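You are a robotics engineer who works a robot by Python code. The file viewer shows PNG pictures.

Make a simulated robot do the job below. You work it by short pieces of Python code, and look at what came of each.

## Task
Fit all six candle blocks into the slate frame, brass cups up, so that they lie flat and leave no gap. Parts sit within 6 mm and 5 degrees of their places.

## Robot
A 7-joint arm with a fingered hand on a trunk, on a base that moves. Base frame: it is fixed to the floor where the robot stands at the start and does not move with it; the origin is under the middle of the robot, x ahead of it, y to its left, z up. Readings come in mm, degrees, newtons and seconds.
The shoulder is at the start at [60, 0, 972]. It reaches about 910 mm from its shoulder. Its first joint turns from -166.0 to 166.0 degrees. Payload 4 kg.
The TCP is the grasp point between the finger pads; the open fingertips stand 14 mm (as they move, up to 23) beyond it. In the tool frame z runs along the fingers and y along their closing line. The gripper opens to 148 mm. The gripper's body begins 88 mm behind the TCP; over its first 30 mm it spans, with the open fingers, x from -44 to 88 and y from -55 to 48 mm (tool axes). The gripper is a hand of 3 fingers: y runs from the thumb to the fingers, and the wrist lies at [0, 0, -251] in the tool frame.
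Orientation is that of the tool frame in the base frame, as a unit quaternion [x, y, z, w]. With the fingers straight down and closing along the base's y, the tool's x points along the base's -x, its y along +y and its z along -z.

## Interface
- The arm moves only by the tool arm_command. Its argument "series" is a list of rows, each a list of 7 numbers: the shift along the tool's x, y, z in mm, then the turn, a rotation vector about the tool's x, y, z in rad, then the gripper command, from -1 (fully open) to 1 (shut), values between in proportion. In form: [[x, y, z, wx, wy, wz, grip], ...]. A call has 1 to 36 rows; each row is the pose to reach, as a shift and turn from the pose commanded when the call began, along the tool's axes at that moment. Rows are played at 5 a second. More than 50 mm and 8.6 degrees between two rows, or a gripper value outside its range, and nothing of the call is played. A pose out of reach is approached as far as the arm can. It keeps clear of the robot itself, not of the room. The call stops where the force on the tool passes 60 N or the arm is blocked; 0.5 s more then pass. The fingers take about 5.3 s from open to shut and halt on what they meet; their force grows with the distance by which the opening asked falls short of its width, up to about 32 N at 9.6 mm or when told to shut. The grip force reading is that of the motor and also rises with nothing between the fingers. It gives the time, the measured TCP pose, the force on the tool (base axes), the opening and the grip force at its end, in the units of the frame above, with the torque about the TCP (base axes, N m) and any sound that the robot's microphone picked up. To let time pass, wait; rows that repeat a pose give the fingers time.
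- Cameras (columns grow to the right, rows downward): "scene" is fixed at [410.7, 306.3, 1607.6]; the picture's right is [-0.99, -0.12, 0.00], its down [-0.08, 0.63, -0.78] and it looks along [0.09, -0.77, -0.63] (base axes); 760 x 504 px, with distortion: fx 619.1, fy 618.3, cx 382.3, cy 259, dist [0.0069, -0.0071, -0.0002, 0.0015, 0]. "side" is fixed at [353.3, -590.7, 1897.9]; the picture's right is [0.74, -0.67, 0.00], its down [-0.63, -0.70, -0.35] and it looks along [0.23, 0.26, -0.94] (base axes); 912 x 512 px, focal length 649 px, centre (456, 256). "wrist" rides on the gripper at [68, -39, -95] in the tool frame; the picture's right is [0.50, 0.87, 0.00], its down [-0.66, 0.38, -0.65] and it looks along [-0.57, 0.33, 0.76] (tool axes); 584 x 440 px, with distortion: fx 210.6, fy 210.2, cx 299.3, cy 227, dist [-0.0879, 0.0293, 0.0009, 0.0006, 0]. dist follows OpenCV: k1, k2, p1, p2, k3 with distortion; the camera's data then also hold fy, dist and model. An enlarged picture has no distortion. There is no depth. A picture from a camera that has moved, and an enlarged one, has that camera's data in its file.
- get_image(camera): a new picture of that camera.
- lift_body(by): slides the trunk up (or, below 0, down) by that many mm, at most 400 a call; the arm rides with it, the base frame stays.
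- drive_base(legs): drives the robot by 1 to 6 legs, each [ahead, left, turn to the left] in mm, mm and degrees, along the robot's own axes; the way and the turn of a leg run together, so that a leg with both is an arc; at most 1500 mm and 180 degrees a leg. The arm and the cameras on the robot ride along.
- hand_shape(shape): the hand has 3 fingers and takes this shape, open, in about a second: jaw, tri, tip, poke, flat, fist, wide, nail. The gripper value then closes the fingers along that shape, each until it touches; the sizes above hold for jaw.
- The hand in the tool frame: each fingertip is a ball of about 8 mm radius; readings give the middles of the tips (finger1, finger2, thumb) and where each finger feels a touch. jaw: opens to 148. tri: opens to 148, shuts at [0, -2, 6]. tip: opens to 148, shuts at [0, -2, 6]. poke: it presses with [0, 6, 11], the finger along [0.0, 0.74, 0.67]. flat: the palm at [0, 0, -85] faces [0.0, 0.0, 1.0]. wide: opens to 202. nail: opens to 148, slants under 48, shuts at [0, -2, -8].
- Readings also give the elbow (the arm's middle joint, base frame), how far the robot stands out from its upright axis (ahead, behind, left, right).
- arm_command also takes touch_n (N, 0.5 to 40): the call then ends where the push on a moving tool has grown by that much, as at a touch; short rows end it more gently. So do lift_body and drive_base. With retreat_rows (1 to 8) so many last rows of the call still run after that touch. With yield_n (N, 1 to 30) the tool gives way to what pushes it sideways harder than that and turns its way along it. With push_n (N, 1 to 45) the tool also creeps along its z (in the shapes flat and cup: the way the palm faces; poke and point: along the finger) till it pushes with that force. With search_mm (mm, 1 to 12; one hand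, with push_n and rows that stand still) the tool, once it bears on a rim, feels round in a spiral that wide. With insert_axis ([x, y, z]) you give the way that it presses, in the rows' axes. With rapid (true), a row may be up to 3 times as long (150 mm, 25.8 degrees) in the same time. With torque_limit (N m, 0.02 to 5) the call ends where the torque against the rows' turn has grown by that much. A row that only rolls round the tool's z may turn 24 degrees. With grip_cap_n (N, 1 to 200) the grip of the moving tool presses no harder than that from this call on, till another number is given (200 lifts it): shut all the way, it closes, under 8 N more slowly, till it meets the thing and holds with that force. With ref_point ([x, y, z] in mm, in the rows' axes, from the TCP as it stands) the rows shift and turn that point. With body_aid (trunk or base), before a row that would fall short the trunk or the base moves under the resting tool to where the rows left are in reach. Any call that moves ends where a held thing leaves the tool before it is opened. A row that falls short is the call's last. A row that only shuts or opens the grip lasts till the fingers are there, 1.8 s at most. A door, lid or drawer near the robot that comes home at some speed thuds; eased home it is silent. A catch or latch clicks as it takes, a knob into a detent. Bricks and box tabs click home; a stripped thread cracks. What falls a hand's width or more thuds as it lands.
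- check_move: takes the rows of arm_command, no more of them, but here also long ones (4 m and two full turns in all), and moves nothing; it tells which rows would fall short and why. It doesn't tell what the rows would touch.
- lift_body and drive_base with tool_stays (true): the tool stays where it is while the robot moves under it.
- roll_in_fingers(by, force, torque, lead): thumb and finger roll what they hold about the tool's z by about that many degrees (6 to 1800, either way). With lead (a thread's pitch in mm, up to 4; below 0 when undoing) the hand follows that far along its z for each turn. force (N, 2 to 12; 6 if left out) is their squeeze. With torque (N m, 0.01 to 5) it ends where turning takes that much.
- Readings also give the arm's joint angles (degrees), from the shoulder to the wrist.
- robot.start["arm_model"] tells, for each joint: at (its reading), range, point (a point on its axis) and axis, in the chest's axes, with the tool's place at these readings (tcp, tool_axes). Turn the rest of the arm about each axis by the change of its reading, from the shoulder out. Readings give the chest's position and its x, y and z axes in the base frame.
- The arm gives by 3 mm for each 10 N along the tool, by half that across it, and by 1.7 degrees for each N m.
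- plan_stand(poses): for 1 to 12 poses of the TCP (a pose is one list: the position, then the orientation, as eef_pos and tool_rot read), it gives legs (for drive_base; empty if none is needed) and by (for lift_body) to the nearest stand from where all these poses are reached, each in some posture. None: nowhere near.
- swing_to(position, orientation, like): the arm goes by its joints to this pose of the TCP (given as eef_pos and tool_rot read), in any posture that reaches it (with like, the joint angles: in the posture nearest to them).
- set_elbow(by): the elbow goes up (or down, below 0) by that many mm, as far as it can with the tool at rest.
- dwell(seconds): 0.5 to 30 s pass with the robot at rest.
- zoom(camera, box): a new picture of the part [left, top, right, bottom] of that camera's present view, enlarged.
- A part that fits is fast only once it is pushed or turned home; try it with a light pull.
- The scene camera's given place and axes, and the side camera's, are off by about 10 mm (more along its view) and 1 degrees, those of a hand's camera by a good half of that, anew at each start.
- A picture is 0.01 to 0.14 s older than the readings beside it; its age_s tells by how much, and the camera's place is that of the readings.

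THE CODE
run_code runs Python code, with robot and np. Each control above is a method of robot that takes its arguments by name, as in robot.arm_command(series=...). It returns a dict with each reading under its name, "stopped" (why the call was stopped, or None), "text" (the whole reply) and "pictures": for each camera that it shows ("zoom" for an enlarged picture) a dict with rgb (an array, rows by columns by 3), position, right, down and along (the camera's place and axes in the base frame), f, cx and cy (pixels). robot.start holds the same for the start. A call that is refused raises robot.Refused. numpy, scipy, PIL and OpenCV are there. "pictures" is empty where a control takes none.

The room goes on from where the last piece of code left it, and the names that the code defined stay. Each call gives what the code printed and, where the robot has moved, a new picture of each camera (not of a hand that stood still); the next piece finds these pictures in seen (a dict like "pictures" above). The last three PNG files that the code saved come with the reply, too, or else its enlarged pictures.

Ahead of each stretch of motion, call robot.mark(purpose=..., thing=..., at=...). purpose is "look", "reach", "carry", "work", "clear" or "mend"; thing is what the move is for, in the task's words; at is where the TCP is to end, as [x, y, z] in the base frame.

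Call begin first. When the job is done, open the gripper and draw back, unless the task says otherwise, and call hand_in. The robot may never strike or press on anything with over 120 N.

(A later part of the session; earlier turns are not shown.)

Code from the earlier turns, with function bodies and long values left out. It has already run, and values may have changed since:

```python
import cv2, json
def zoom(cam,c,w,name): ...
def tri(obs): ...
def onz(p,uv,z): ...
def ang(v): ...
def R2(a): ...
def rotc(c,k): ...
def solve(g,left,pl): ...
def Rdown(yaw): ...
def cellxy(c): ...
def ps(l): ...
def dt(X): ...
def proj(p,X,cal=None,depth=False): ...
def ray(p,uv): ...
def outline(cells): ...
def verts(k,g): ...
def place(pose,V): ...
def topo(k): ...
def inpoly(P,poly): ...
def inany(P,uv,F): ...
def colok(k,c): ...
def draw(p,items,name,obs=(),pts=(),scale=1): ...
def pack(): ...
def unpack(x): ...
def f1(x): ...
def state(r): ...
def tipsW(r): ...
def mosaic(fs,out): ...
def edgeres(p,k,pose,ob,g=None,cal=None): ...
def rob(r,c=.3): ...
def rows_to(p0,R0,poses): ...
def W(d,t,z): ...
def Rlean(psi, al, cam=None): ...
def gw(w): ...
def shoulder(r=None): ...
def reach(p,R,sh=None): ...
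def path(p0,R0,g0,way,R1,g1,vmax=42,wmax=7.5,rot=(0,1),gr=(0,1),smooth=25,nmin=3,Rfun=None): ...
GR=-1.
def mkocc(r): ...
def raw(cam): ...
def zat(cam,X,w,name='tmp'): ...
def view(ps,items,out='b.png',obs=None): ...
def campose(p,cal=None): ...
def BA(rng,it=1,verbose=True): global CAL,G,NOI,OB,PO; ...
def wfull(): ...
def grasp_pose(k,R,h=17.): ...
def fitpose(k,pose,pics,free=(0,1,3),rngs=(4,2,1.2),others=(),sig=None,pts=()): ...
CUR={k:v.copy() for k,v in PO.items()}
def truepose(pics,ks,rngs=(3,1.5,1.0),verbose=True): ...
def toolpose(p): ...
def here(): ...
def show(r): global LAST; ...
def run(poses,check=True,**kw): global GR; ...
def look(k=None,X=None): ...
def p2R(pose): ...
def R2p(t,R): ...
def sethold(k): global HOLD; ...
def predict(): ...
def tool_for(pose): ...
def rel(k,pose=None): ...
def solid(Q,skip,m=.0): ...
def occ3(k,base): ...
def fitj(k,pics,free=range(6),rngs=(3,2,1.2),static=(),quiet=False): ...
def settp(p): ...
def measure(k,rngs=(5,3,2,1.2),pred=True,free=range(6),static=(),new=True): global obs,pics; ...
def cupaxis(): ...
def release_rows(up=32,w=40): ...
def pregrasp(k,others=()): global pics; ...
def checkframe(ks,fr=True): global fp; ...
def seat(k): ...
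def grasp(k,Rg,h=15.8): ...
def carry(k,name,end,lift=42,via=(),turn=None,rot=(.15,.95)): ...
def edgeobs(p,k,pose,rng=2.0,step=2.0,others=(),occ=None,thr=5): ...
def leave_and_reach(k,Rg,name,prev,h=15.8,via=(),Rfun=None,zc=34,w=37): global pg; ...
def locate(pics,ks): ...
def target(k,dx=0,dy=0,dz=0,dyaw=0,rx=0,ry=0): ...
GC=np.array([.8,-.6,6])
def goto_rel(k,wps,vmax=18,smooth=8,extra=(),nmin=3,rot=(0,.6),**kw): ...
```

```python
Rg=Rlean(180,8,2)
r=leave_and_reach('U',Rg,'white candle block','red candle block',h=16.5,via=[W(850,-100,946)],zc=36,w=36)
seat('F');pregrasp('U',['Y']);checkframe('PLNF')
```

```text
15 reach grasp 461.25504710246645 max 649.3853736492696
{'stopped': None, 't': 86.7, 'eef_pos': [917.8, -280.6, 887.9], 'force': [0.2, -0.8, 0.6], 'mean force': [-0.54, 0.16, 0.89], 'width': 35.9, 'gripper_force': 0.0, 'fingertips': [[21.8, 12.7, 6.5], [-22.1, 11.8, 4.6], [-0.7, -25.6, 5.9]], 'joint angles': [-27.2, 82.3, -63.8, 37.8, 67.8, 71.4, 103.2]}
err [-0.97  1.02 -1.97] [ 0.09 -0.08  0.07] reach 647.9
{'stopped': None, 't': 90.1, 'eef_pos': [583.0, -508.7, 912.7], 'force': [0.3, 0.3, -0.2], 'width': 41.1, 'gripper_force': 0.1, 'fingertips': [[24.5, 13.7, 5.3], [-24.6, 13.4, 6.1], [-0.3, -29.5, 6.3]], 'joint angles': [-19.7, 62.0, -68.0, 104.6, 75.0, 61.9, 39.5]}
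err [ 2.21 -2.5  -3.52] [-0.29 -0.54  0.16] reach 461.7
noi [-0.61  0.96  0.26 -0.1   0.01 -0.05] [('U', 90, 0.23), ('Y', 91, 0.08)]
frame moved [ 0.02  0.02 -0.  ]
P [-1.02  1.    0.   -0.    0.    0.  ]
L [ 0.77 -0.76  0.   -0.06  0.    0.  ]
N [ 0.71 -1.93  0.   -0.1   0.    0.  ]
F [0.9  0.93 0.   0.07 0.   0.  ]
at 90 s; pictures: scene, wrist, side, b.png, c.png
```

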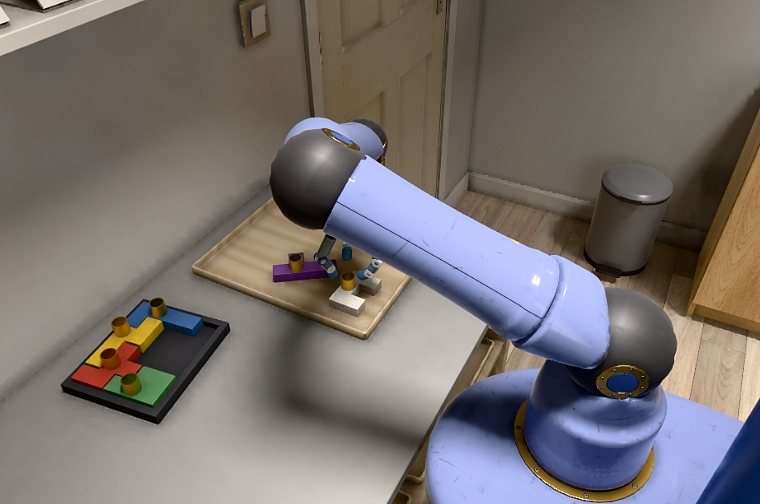

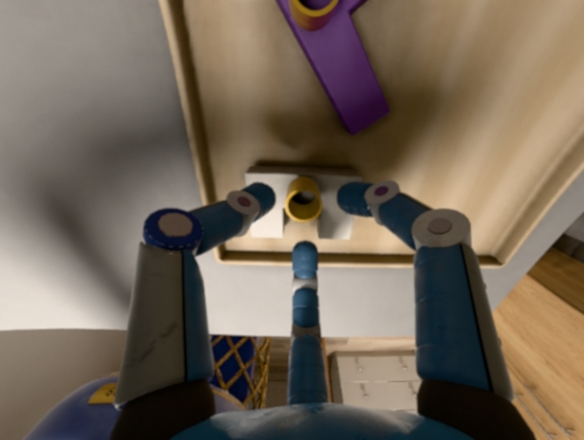

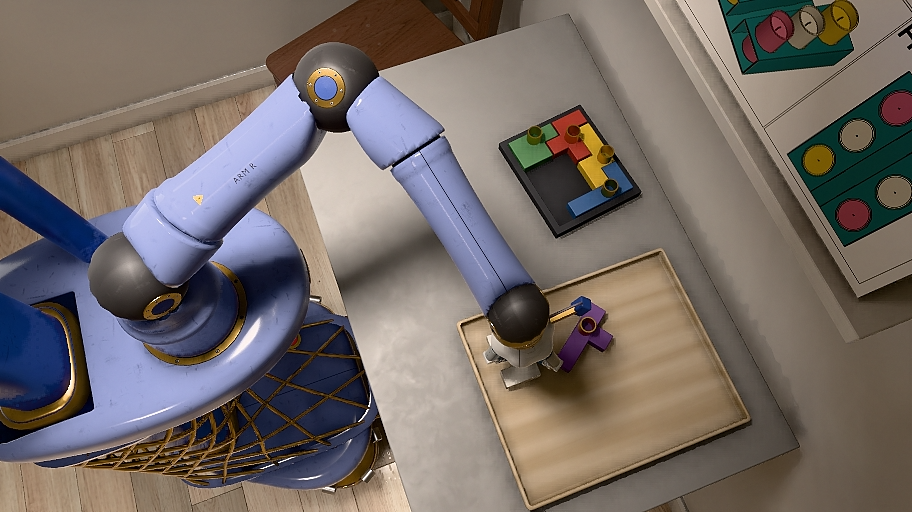

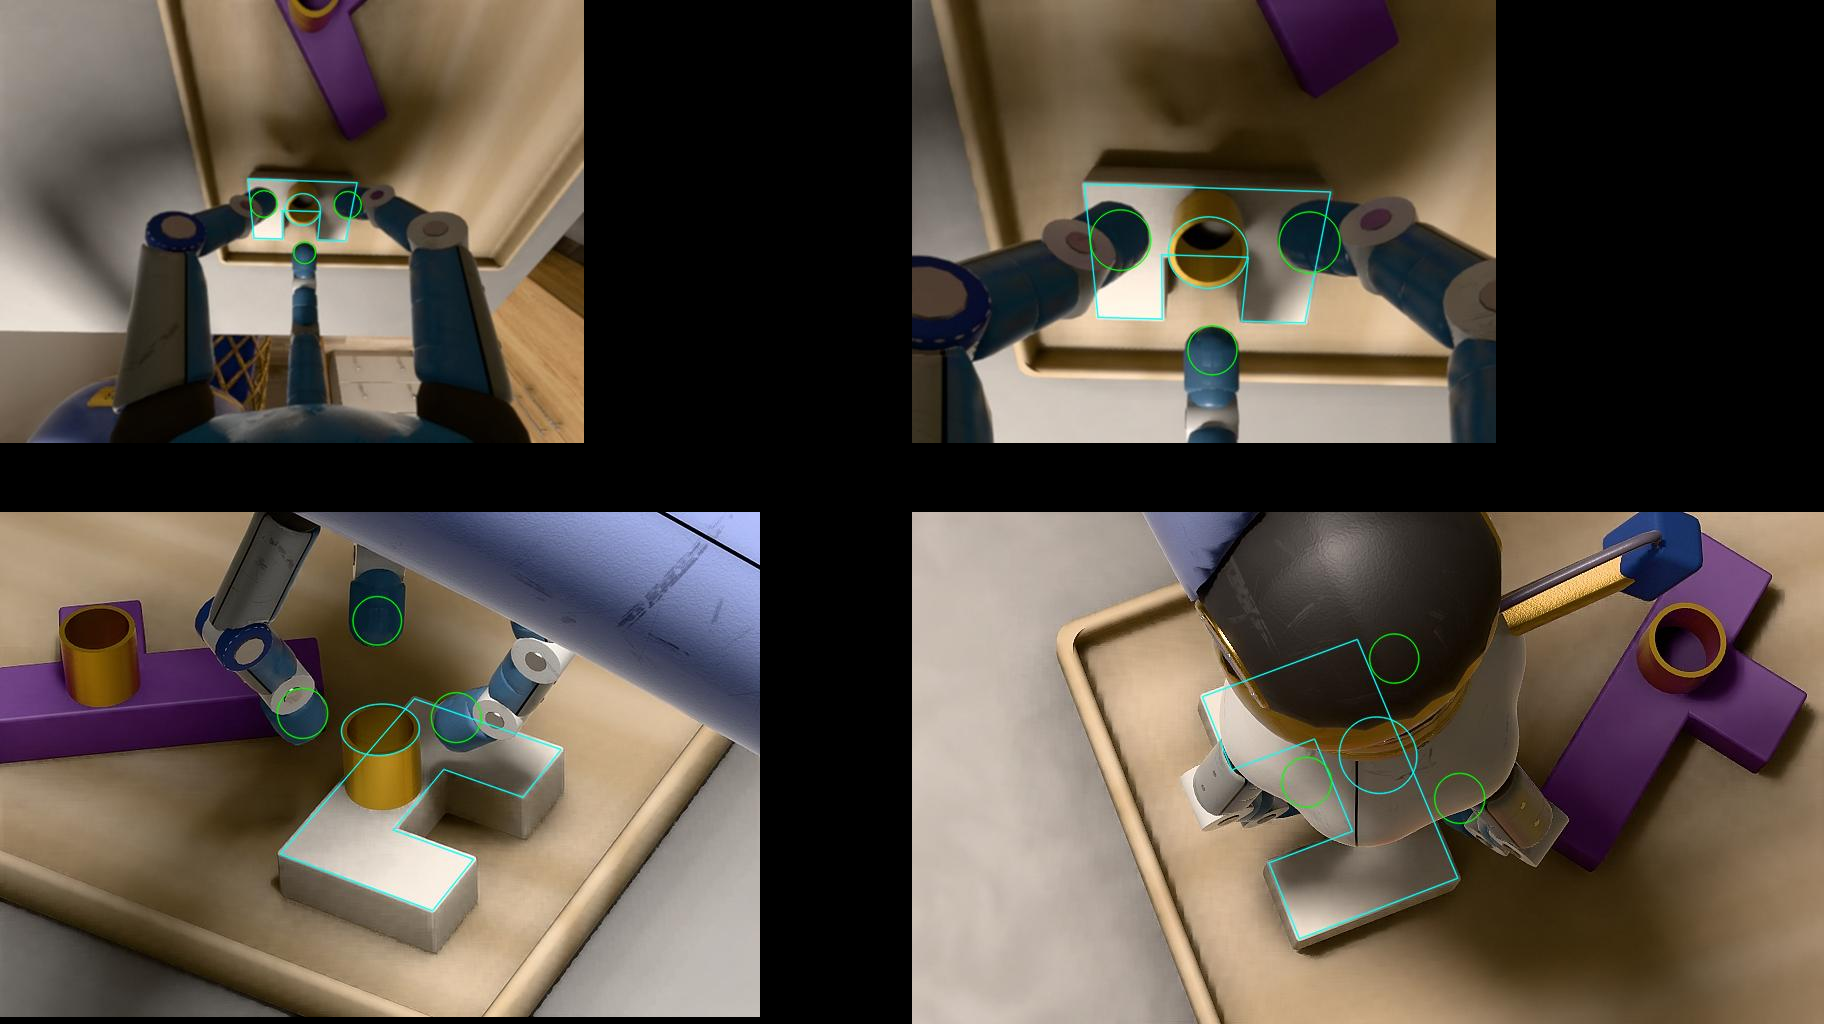

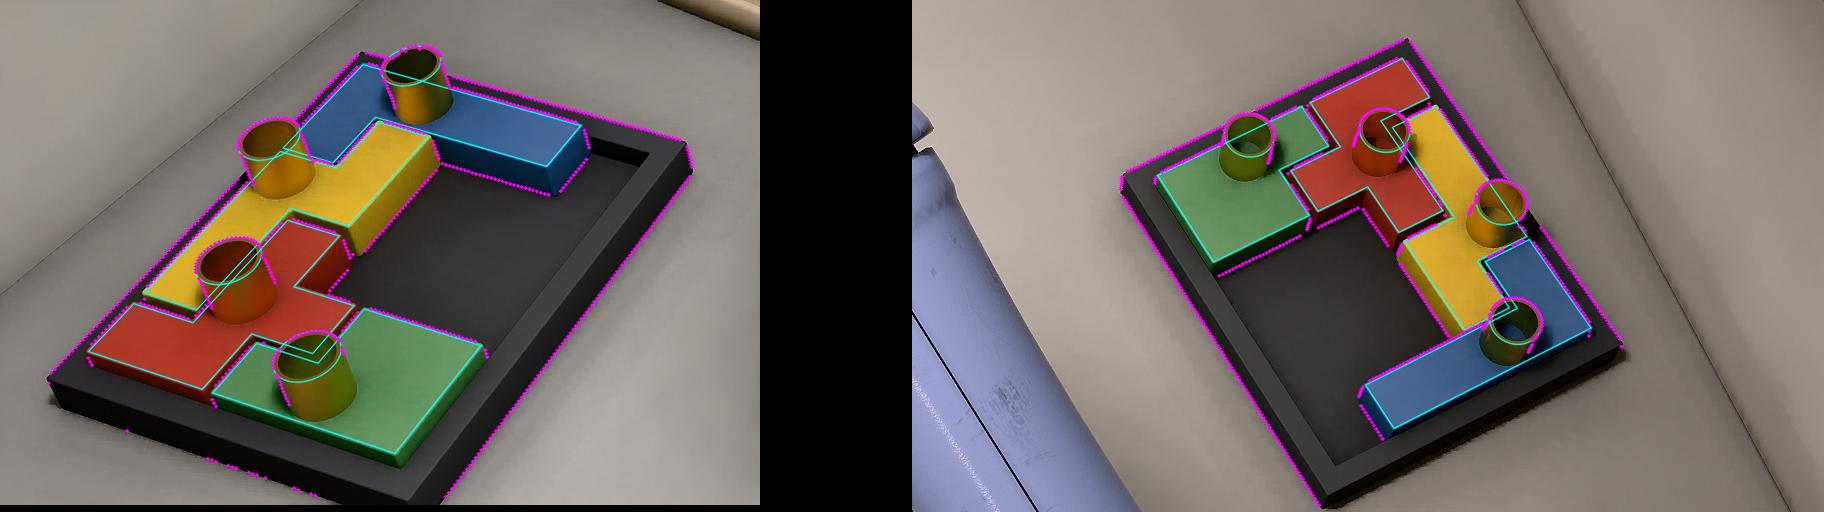

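```python
def grasp(k,Rg,h=15.8,w=19):
    pg=CUR[k][:3]+[0,0,h]-Rg.apply(GC);p,R=here()
    ps_=path(p,R,GR,[pg+[0,0,18],pg+[0,0,.4]],Rg,gw(37),vmax=14,smooth=8,gr=(.5,1))
    ps_+=[(pg,Rg,gw(30)),(pg,Rg,gw(w)),(pg,Rg,gw(w))]
    return run(ps_,grip_cap_n=5)
r=grasp('U',Rg,h=16)
measure('U',rngs=(3,2,1.2),pred=False,static=['Y'])
```

```text
{'stopped': None, 't': 93.1, 'eef_pos': [580.8, -505.5, 885.3], 'force': [0.2, -0.1, -0.7], 'mean force': [-0.03, 0.15, 0.0], 'width': 22.1, 'gripper_force': 5.6, 'fingertips': [[16.0, 9.7, 6.3], [-14.7, 9.7, 4.2], [-0.7, -18.3, 6.9]], 'touch': [[10.5, 6.1, 5.4], [-9.9, 6.3, 5.8], [0.8, -11.6, 5.1]], 'joint angles': [-18.6, 64.2, -65.1, 104.5, 77.0, 59.8, 39.0]}
err [-0.87  1.72 -1.15] [ 0.21  0.24 -0.26] reach 460.5
U [ 583.65 -507.12  864.01  -21.89    0.22   -0.66] sd [0.15 0.34 0.35 0.21 0.36 0.33] noi [ 1.01 -0.52 -0.37  0.04  0.04  0.03] [('wrist', 'U', 53, 0.13), ('scene', 'U', 39, 0.11), ('side', 'U', 9, 0.11), ('wrist', 'Y', 74, 0.06)]
rel [-246.75 -235.41   -3.09   -8.64    0.37   -0.59] hold [-0.71  0.83 20.64] lean 7.2
at 93 s; pictures: scene, wrist, side, b.png
```

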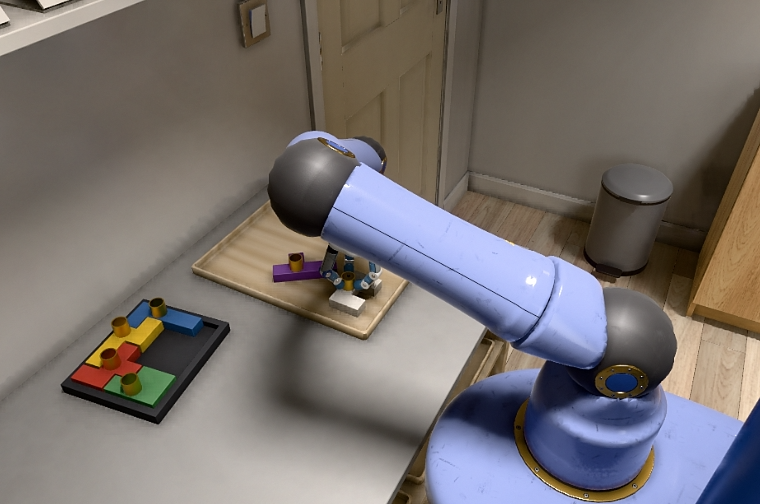

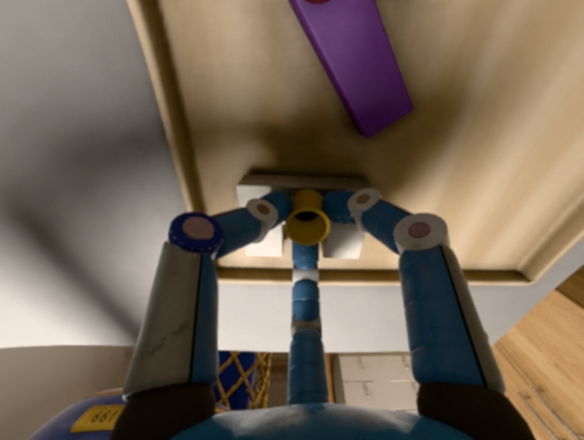

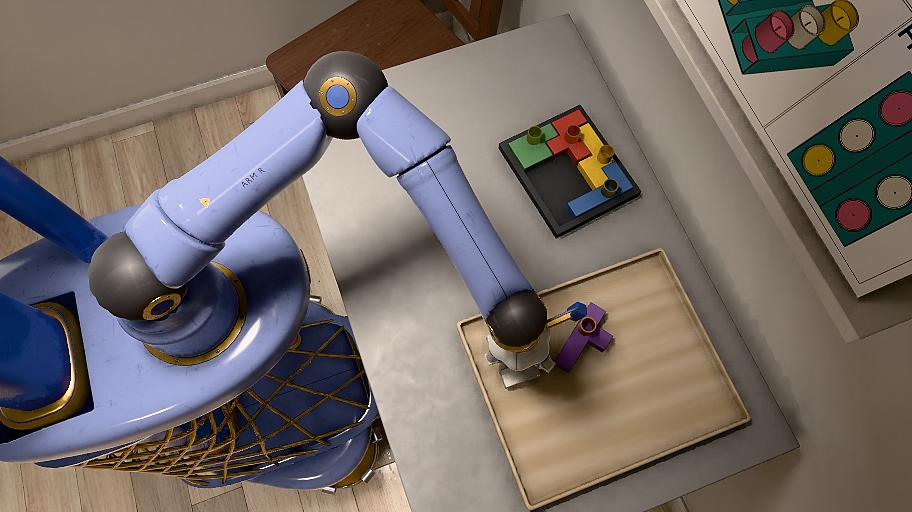

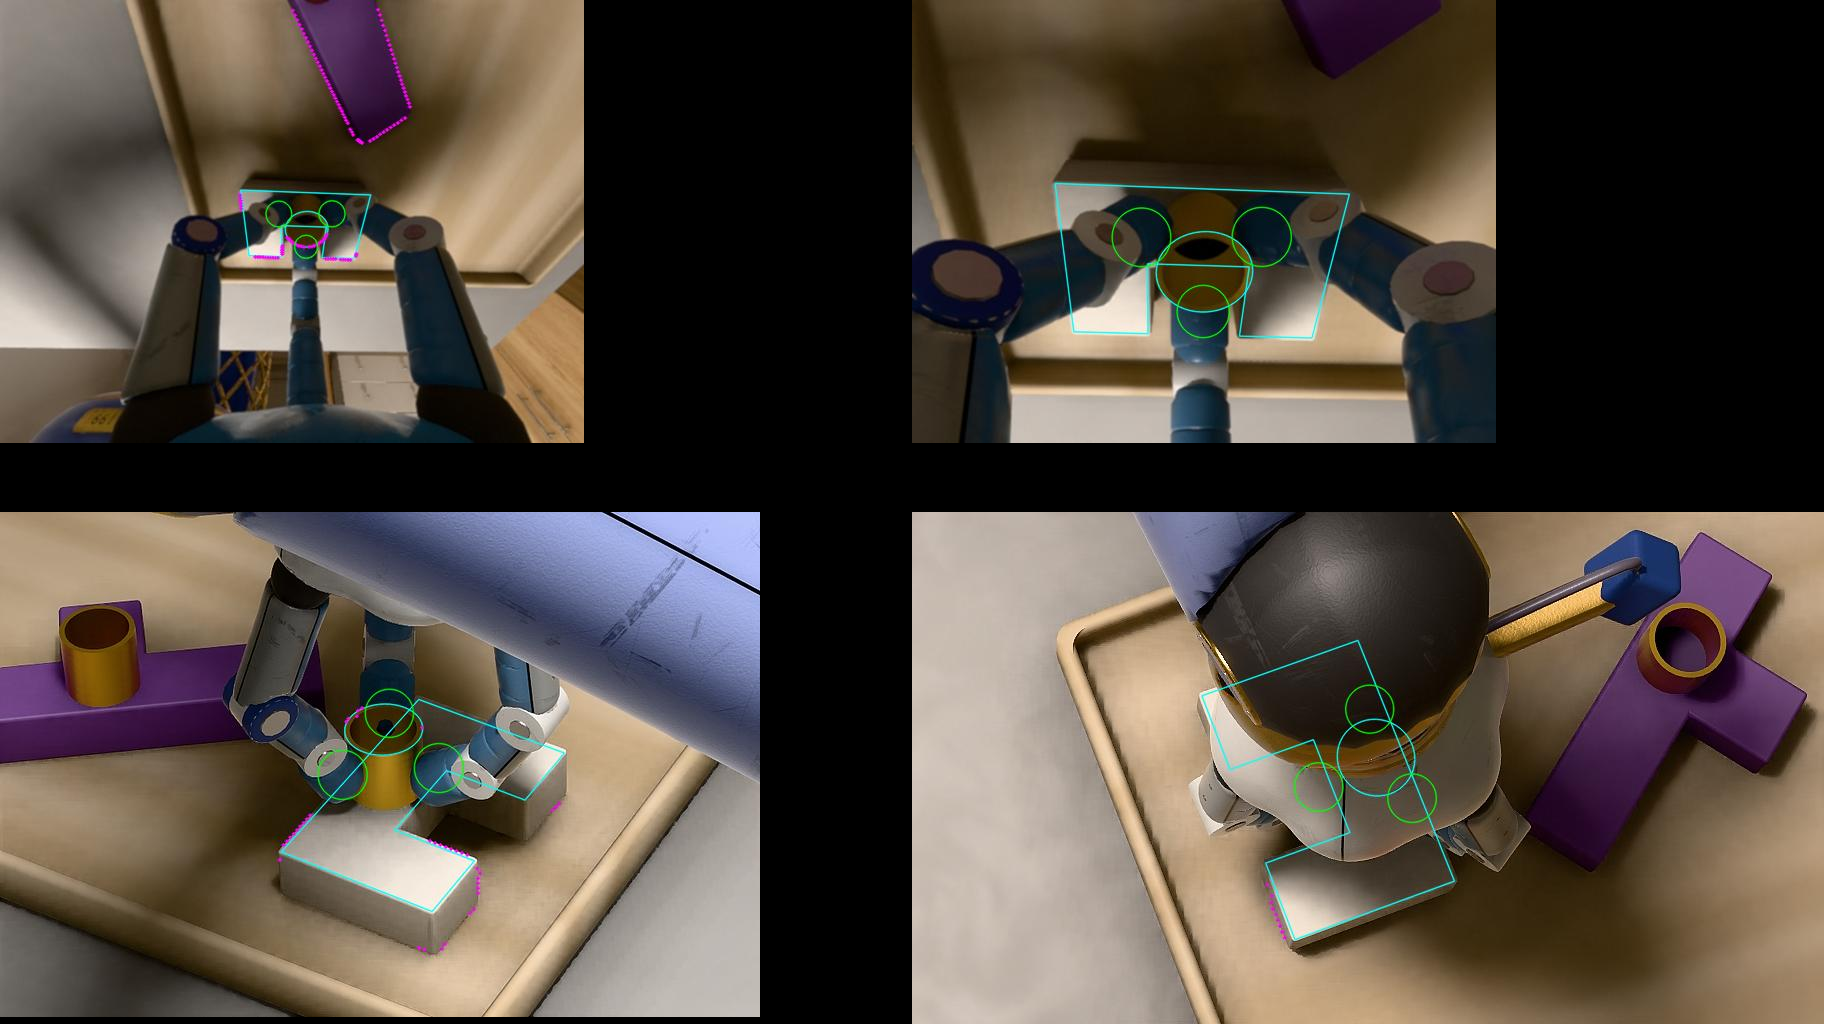

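```python
_ck=colok
def colok(k,c):
    if k!='U': return _ck(k,c)
    h,s,v=cv2.cvtColor(np.clip(c,0,255).astype(np.uint8)[None],cv2.COLOR_RGB2HSV)[0].astype(int).T
    return (s<100)&(v>55)
r=carry('U','white candle block',(-5,0,32),lift=55)
measure('U',rngs=(8,5,3,2,1.2),static=['fr','P','N','F','L'])
```

```text
16 [461, 461, 463, 470, 479, 490, 503, 517, 532, 549, 567, 586, 606, 622, 627, 627]
{'stopped': None, 't': 96.8, 'eef_pos': [868.9, -334.0, 921.4], 'force': [1.1, 0.1, 1.0], 'width': 22.0, 'gripper_force': 4.5, 'fingertips': [[15.5, 8.6, 5.2], [-14.7, 9.7, 4.2], [-0.7, -18.3, 6.9]], 'touch': [[12.2, 6.0, 4.6], [-9.5, 5.7, 6.1], [0.7, -12.1, 5.0]], 'joint angles': [-28.9, 75.9, -65.8, 52.9, 66.9, 73.3, 89.9]}
err [-0.7  -1.18  2.74] [-0.2  -0.11 -0.09] reach 625.7
pred [-5.36 -1.37 34.74 -0.09 -0.17 -0.15]
U [ 871.84 -334.85  902.01  -11.97   -0.48   -1.33] sd [0.08 0.07 0.12 0.14 0.21 0.23] noi [ 0.77  0.48  0.27 -0.1  -0.02  0.13] [('wrist', 'U', 70, 0.21), ('scene', 'U', 118, 0.06), ('side', 'U', 105, 0.06), ('wrist', 'fr', 119, 0.45), ('wrist', 'P', 34, 0.23), ('wrist', 'N', 165, 0.44), ('wrist', 'F', 143, 0.36), ('wrist', 'L', 113, 0.41)]
rel [-5.73 -1.67 34.91  1.28 -0.16 -1.4 ] hold [-0.61  0.24 20.68] lean 5.9
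at 97 s; pictures: scene, wrist, side, b.png
```

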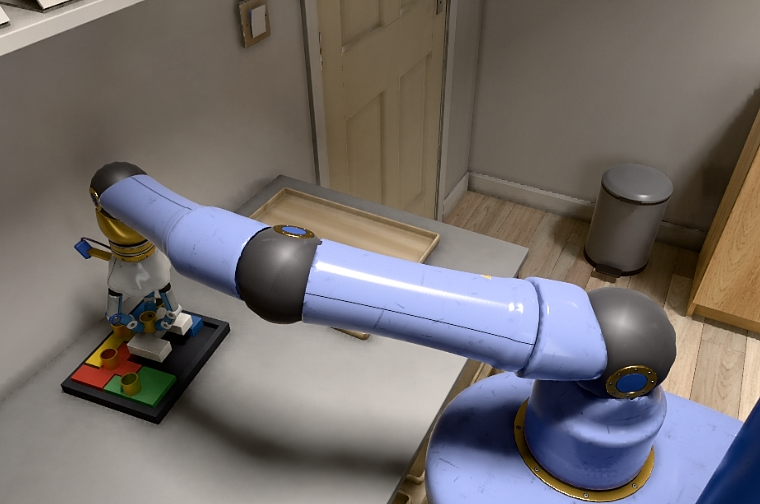

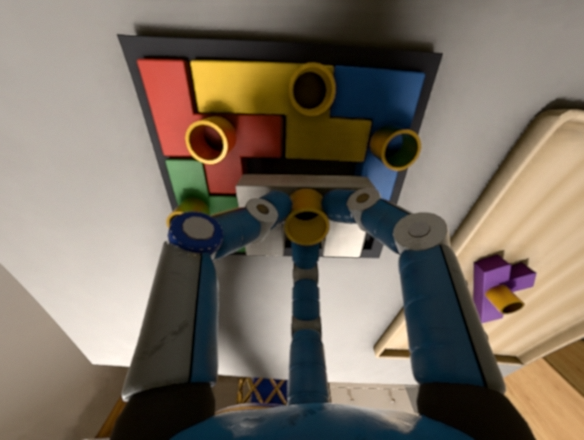

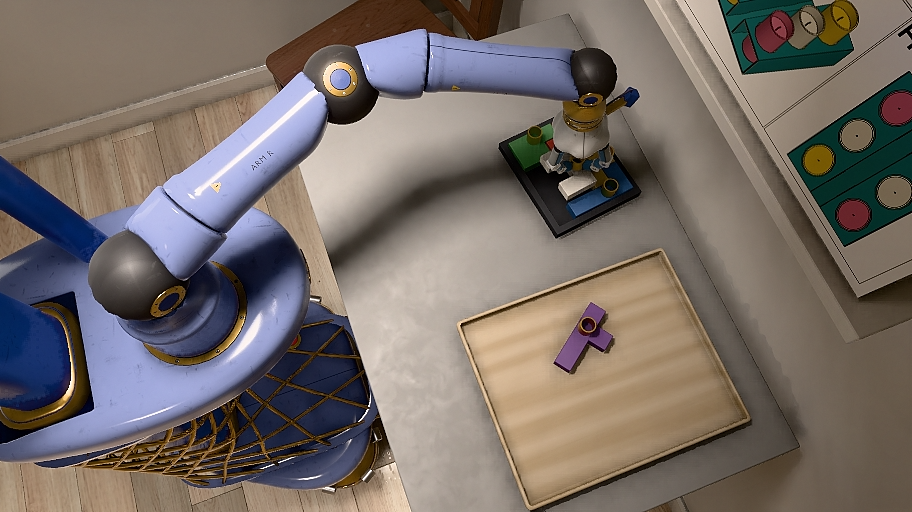

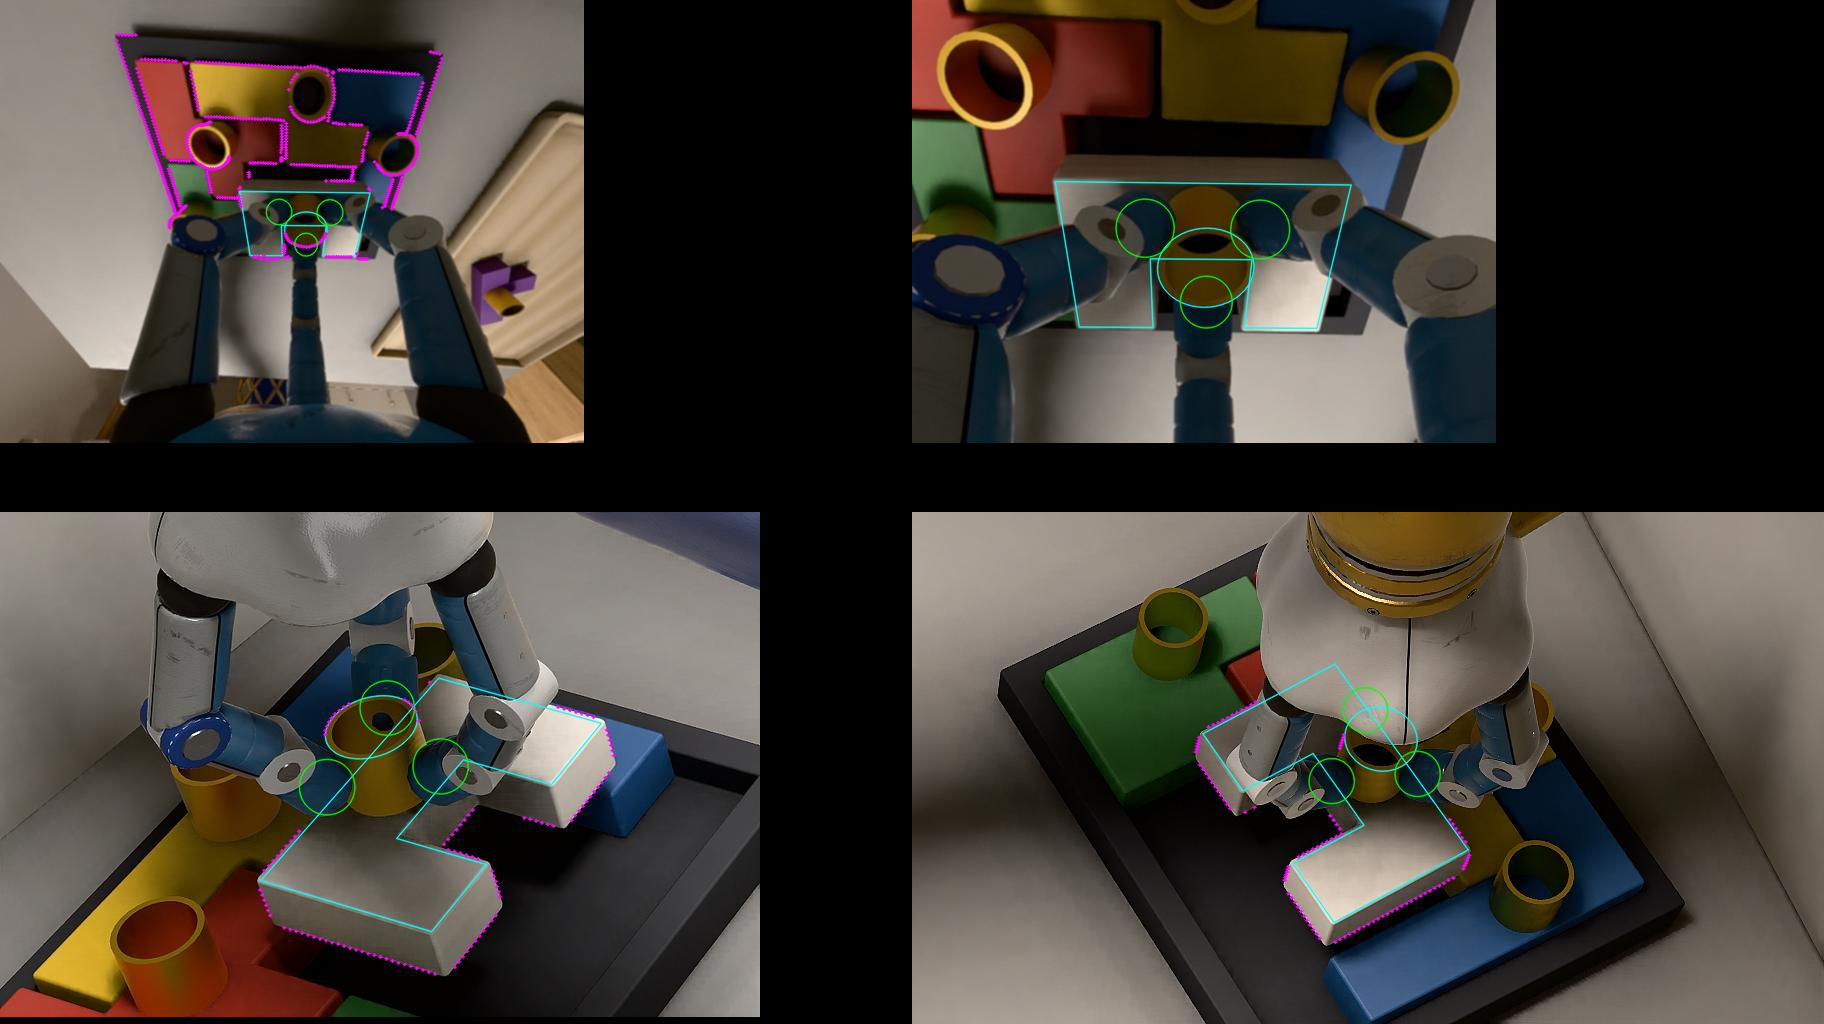

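```python
r=goto_rel('U',[(-2.5,.1,25),(-1.5,.1,4)],vmax=4.8,smooth=3,rot=(0,.3),touch_n=4)
measure('U',rngs=(3,2,1.2),static=['fr','P','N','F','L'])
```

```text
{'stopped': "stopped in row 9: the force on the tool changed by as much as was asked; the commanded pose now lies on the row's line, as far along as the tool got", 't': 99.1, 'eef_pos': [873.3, -330.7, 899.1], 'force': [-1.5, -3.7, 0.6], 'width': 20.4, 'gripper_force': 5.1, 'fingertips': [[16.9, 12.0, 6.0], [-14.8, 8.0, 5.1], [0.3, -16.0, 5.7]], 'touch': [[13.0, 6.9, 4.7], [-9.3, 7.6, 5.9], [0.5, -10.0, 6.6]], 'joint angles': [-26.7, 78.9, -64.5, 47.7, 66.4, 73.7, 93.8], 'stopped in row 9': "the force on the tool changed by as much as was asked; the commanded pose now lies on the row's line, as far along as the tool got"}
err [-1.87  1.86  8.07] [-0.05 -0.04  0.37] reach 633.1
pred [-3.73  1.48 12.07  0.37 -0.04 -0.05]
U [ 876.32 -333.7   880.    -10.24    6.09   -3.93] sd [0.08 0.1  0.13 0.15 0.22 0.24] noi [ 0.64 -1.45 -0.73  0.02 -0.13  0.13] [('wrist', 'U', 48, 0.17), ('scene', 'U', 81, 0.06), ('side', 'U', 70, 0.06), ('wrist', 'fr', 164, 0.41), ('wrist', 'P', 40, 0.27), ('wrist', 'N', 166, 0.26), ('wrist', 'F', 126, 0.33), ('wrist', 'L', 92, 0.28)]
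rel [-1.62  0.48 12.9   3.01  6.83 -2.43] hold [ 0.22  0.57 19.66] lean 8.1
at 99 s; pictures: scene, wrist, side, b.png
```

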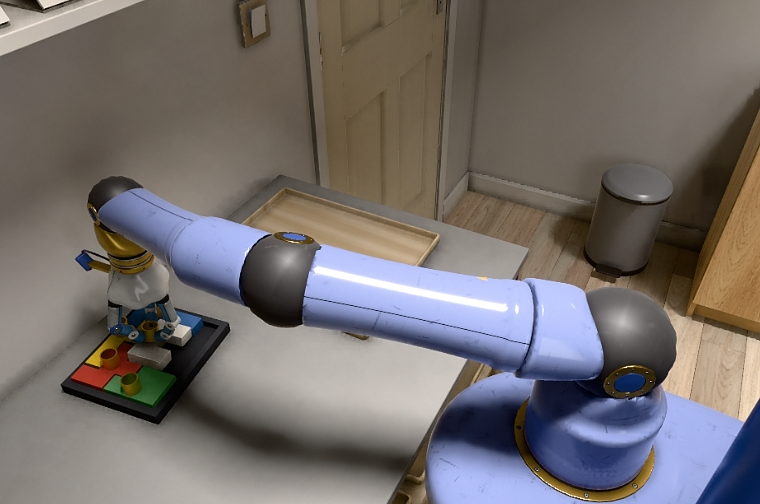

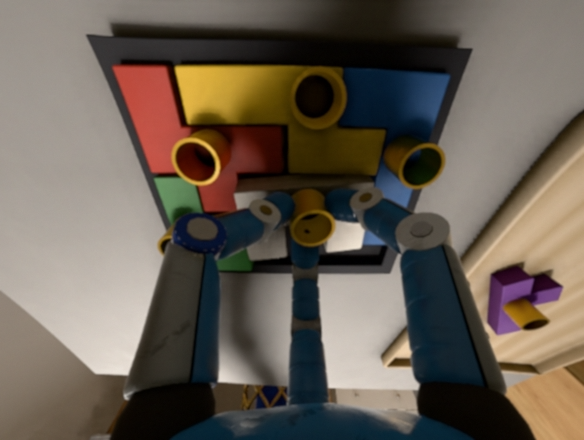

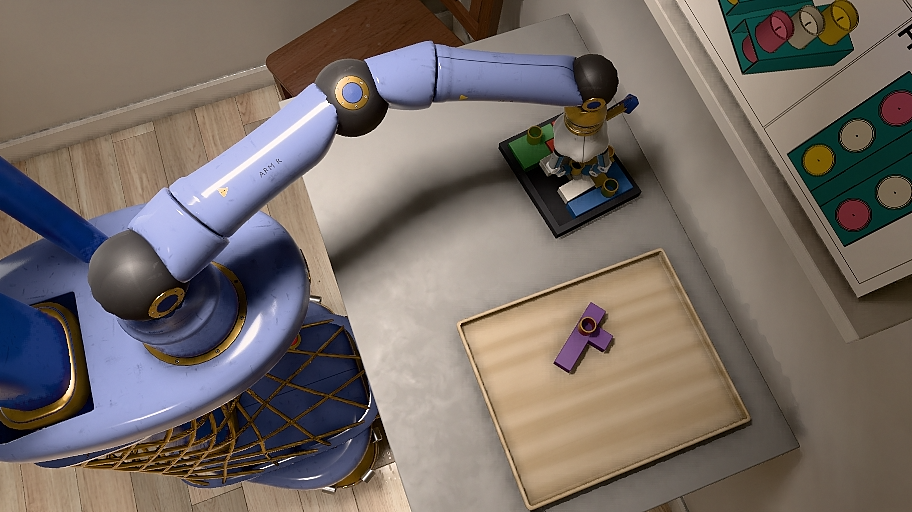

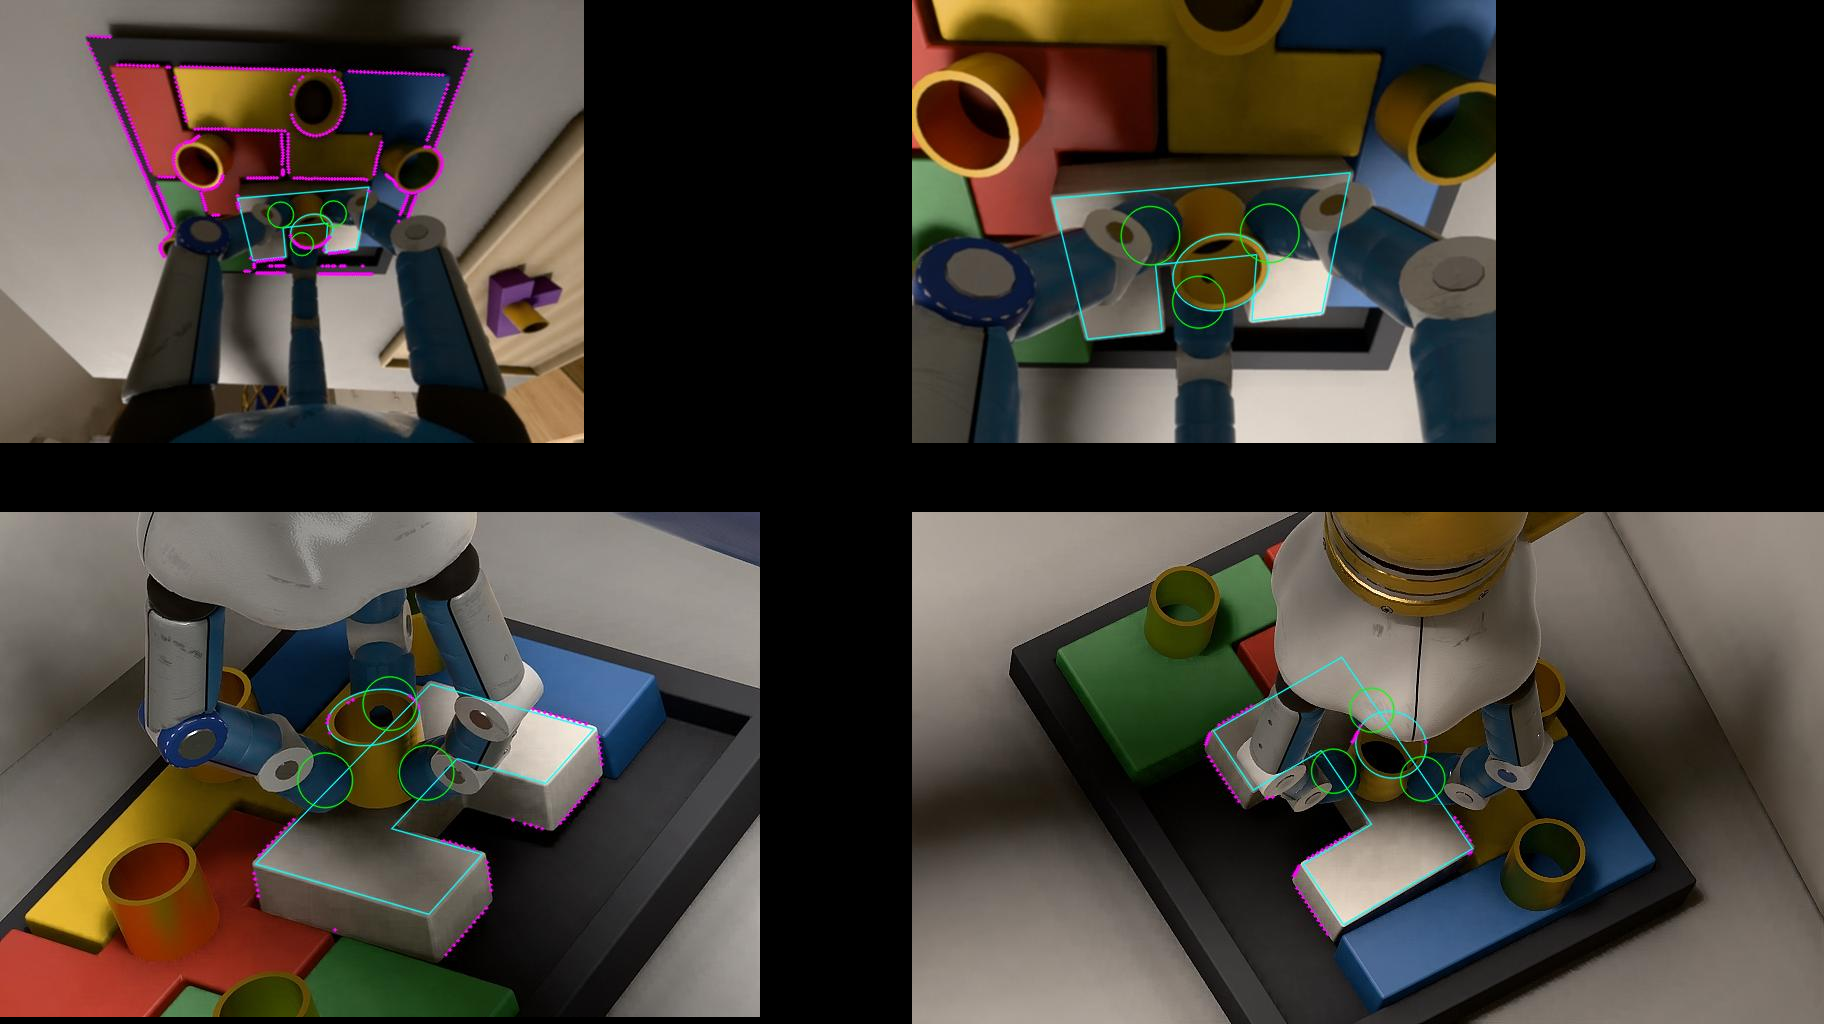

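```python
def Fv(dx,dy,dz): return np.r_[R2(CUR['fr'][3])@[dx,dy],dz]
p,R=here();p1=p+Fv(0,-1.5,12)
robot.mark(purpose='mend',thing='white candle block',at=p1.tolist())
r=run(path(p,R,GR,[p1],R,GR,vmax=6))
measure('U',rngs=(6,3,2,1.2),static=['fr','P','N','F','L'])
```

```text
{'stopped': None, 't': 100.8, 'eef_pos': [874.1, -332.5, 911.9], 'force': [0.0, -0.2, -0.8], 'width': 20.6, 'gripper_force': 5.1, 'fingertips': [[17.2, 8.8, 5.8], [-13.8, 9.7, 5.1], [-0.1, -17.0, 6.0]], 'touch': [[13.6, 6.8, 5.4], [-8.5, 8.4, 6.6], [0.9, -10.7, 5.5]], 'joint angles': [-26.6, 77.9, -64.6, 47.3, 65.7, 74.7, 94.0]}
err [ 0.7   2.81 -0.14] [-0.03 -0.14  0.3 ] reach 634.1
pred [-1.53  1.88 24.76  3.33  6.84 -2.53]
U [ 877.59 -332.81  890.7    -7.38    2.17   -2.98] sd [0.08 0.09 0.13 0.14 0.19 0.25] noi [ 0.42 -1.16  0.05 -0.18 -0.09  0.14] [('wrist', 'U', 48, 0.2), ('scene', 'U', 112, 0.07), ('side', 'U', 76, 0.04), ('wrist', 'fr', 155, 0.33), ('wrist', 'P', 19, 0.17), ('wrist', 'N', 153, 0.36), ('wrist', 'F', 136, 0.39), ('wrist', 'L', 101, 0.38)]
rel [-0.59  1.63 23.6   5.87  2.8  -2.4 ] hold [ 0.52  0.42 20.38] lean 4.8
at 101 s; pictures: scene, wrist, side, b.png
```

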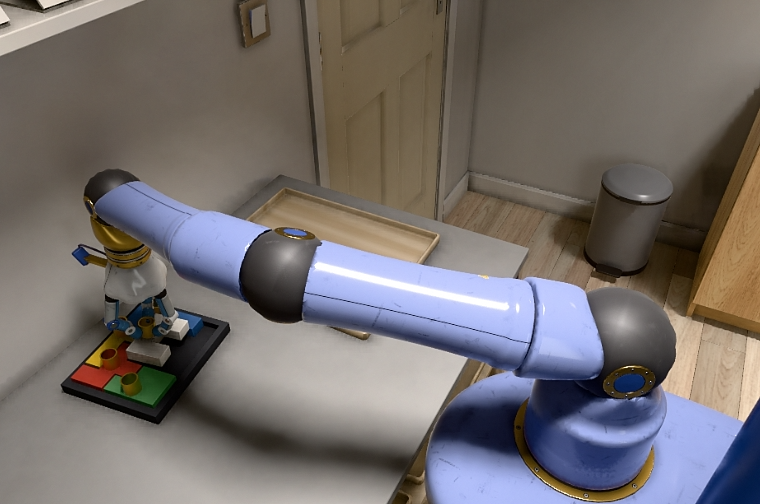

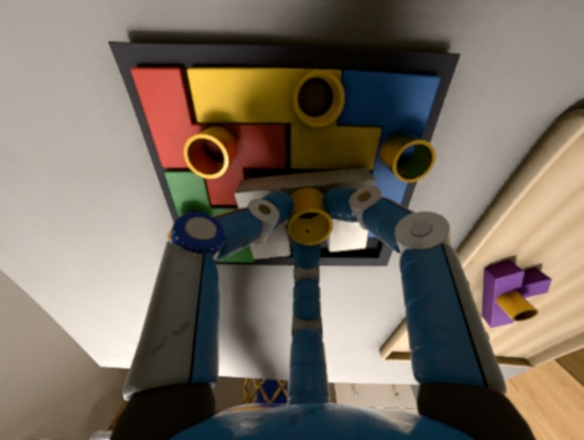

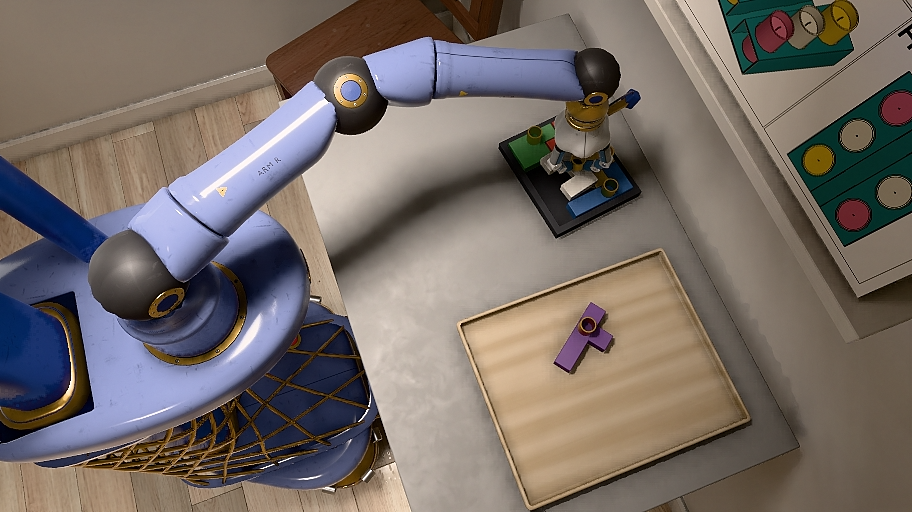

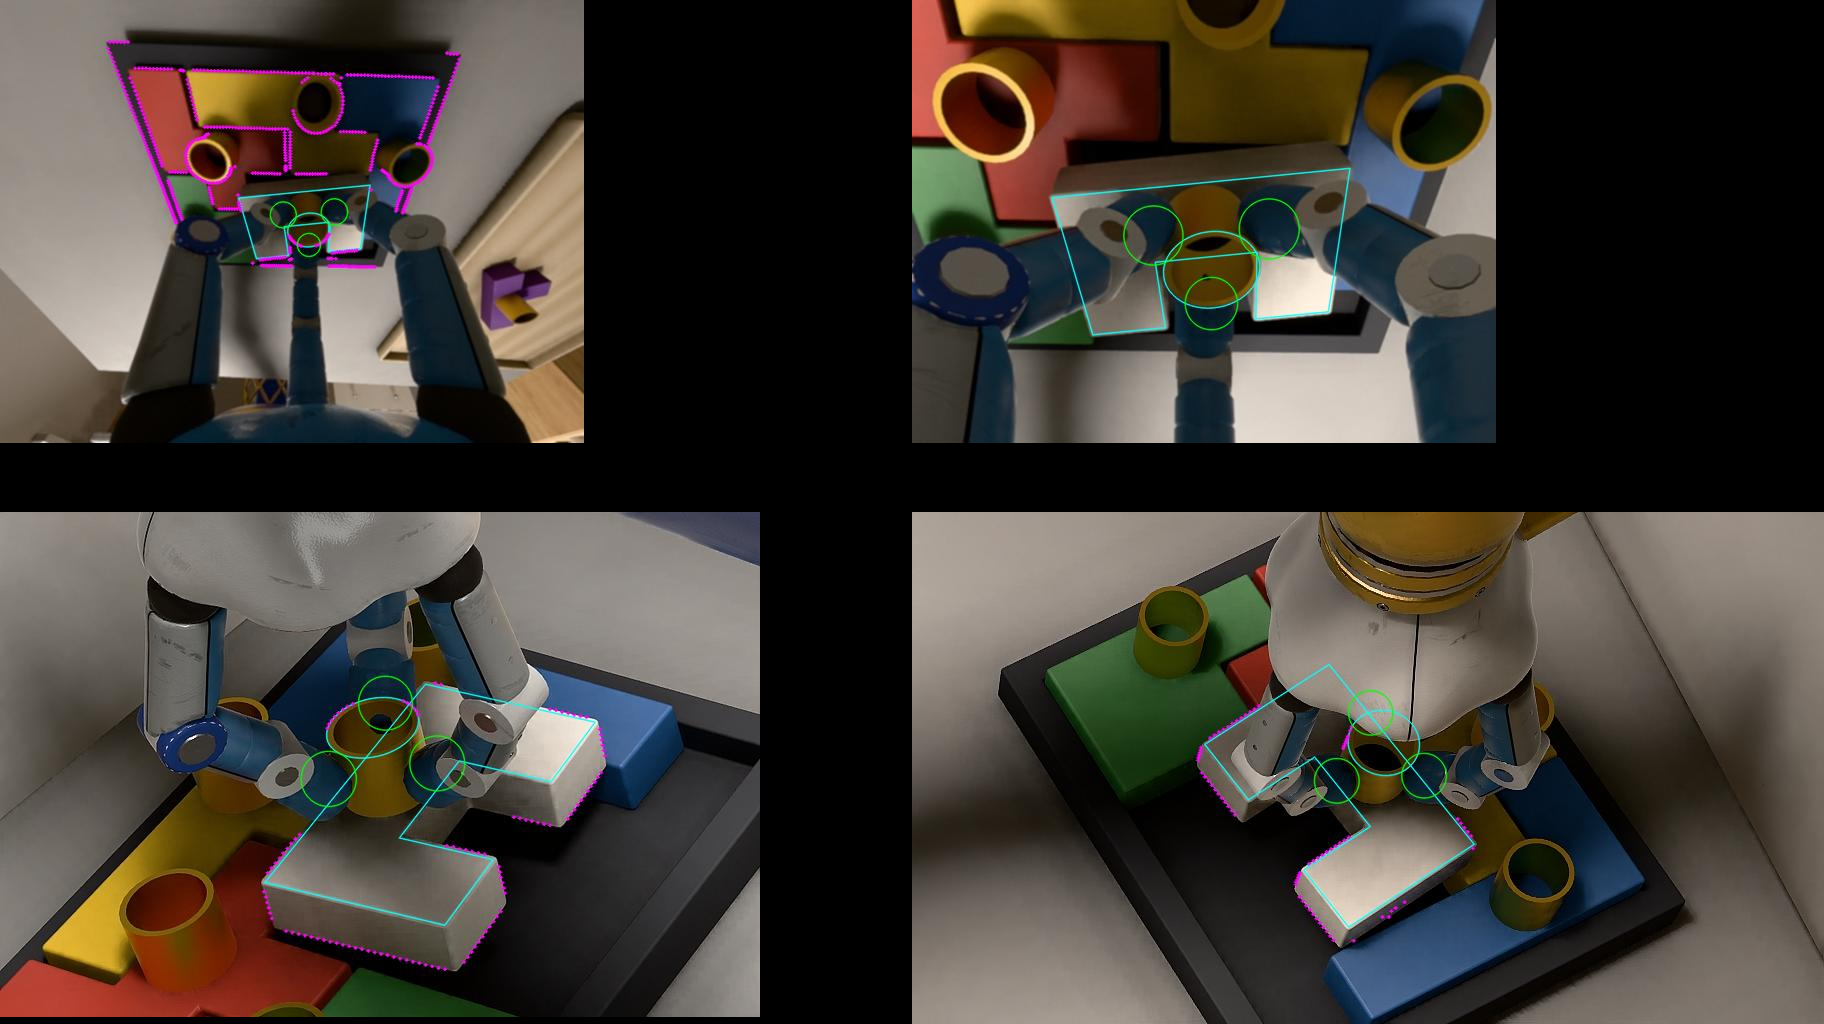

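```python
robot.mark(purpose='mend',thing='white candle block',at=tool_for(target('U',-2,0,22.5))[0].tolist())
r=goto_rel('U',[(-2,0,22.5)],vmax=4,rot=(0,1))
measure('U',rngs=(4,2,1.2),static=['fr','P','N','F','L'])
```

```text
{'stopped': None, 't': 101.9, 'eef_pos': [873.6, -332.7, 909.0], 'force': [-0.1, -0.8, -1.0], 'width': 20.6, 'gripper_force': 5.3, 'fingertips': [[16.5, 9.7, 5.6], [-14.8, 9.0, 5.2], [-0.1, -17.0, 6.0]], 'touch': [[12.0, 7.8, 5.1], [-9.1, 8.1, 6.0], [1.5, -11.1, 6.1]], 'joint angles': [-24.6, 80.5, -66.3, 39.4, 63.2, 78.8, 104.9]}
err [-2.07  0.13 -0.71] [0.04 0.09 0.25] reach 644.9
pred [-4.07 -0.34 21.79  0.25  0.02  0.1 ]
U [ 875.42 -334.69  888.86  -13.65   -0.     -0.34] sd [0.08 0.08 0.13 0.14 0.19 0.23] noi [ 0.15 -1.89 -1.31 -0.14 -0.06  0.12] [('wrist', 'U', 48, 0.14), ('scene', 'U', 91, 0.07), ('side', 'U', 98, 0.07), ('wrist', 'fr', 149, 0.41), ('wrist', 'P', 20, 0.21), ('wrist', 'N', 189, 0.24), ('wrist', 'F', 129, 0.28), ('wrist', 'L', 100, 0.34)]
rel [-2.28 -0.69 21.76 -0.4   0.08 -0.33] hold [ 0.44  0.68 20.47] lean 4.5
at 102 s; pictures: scene, wrist, side, b.png
```

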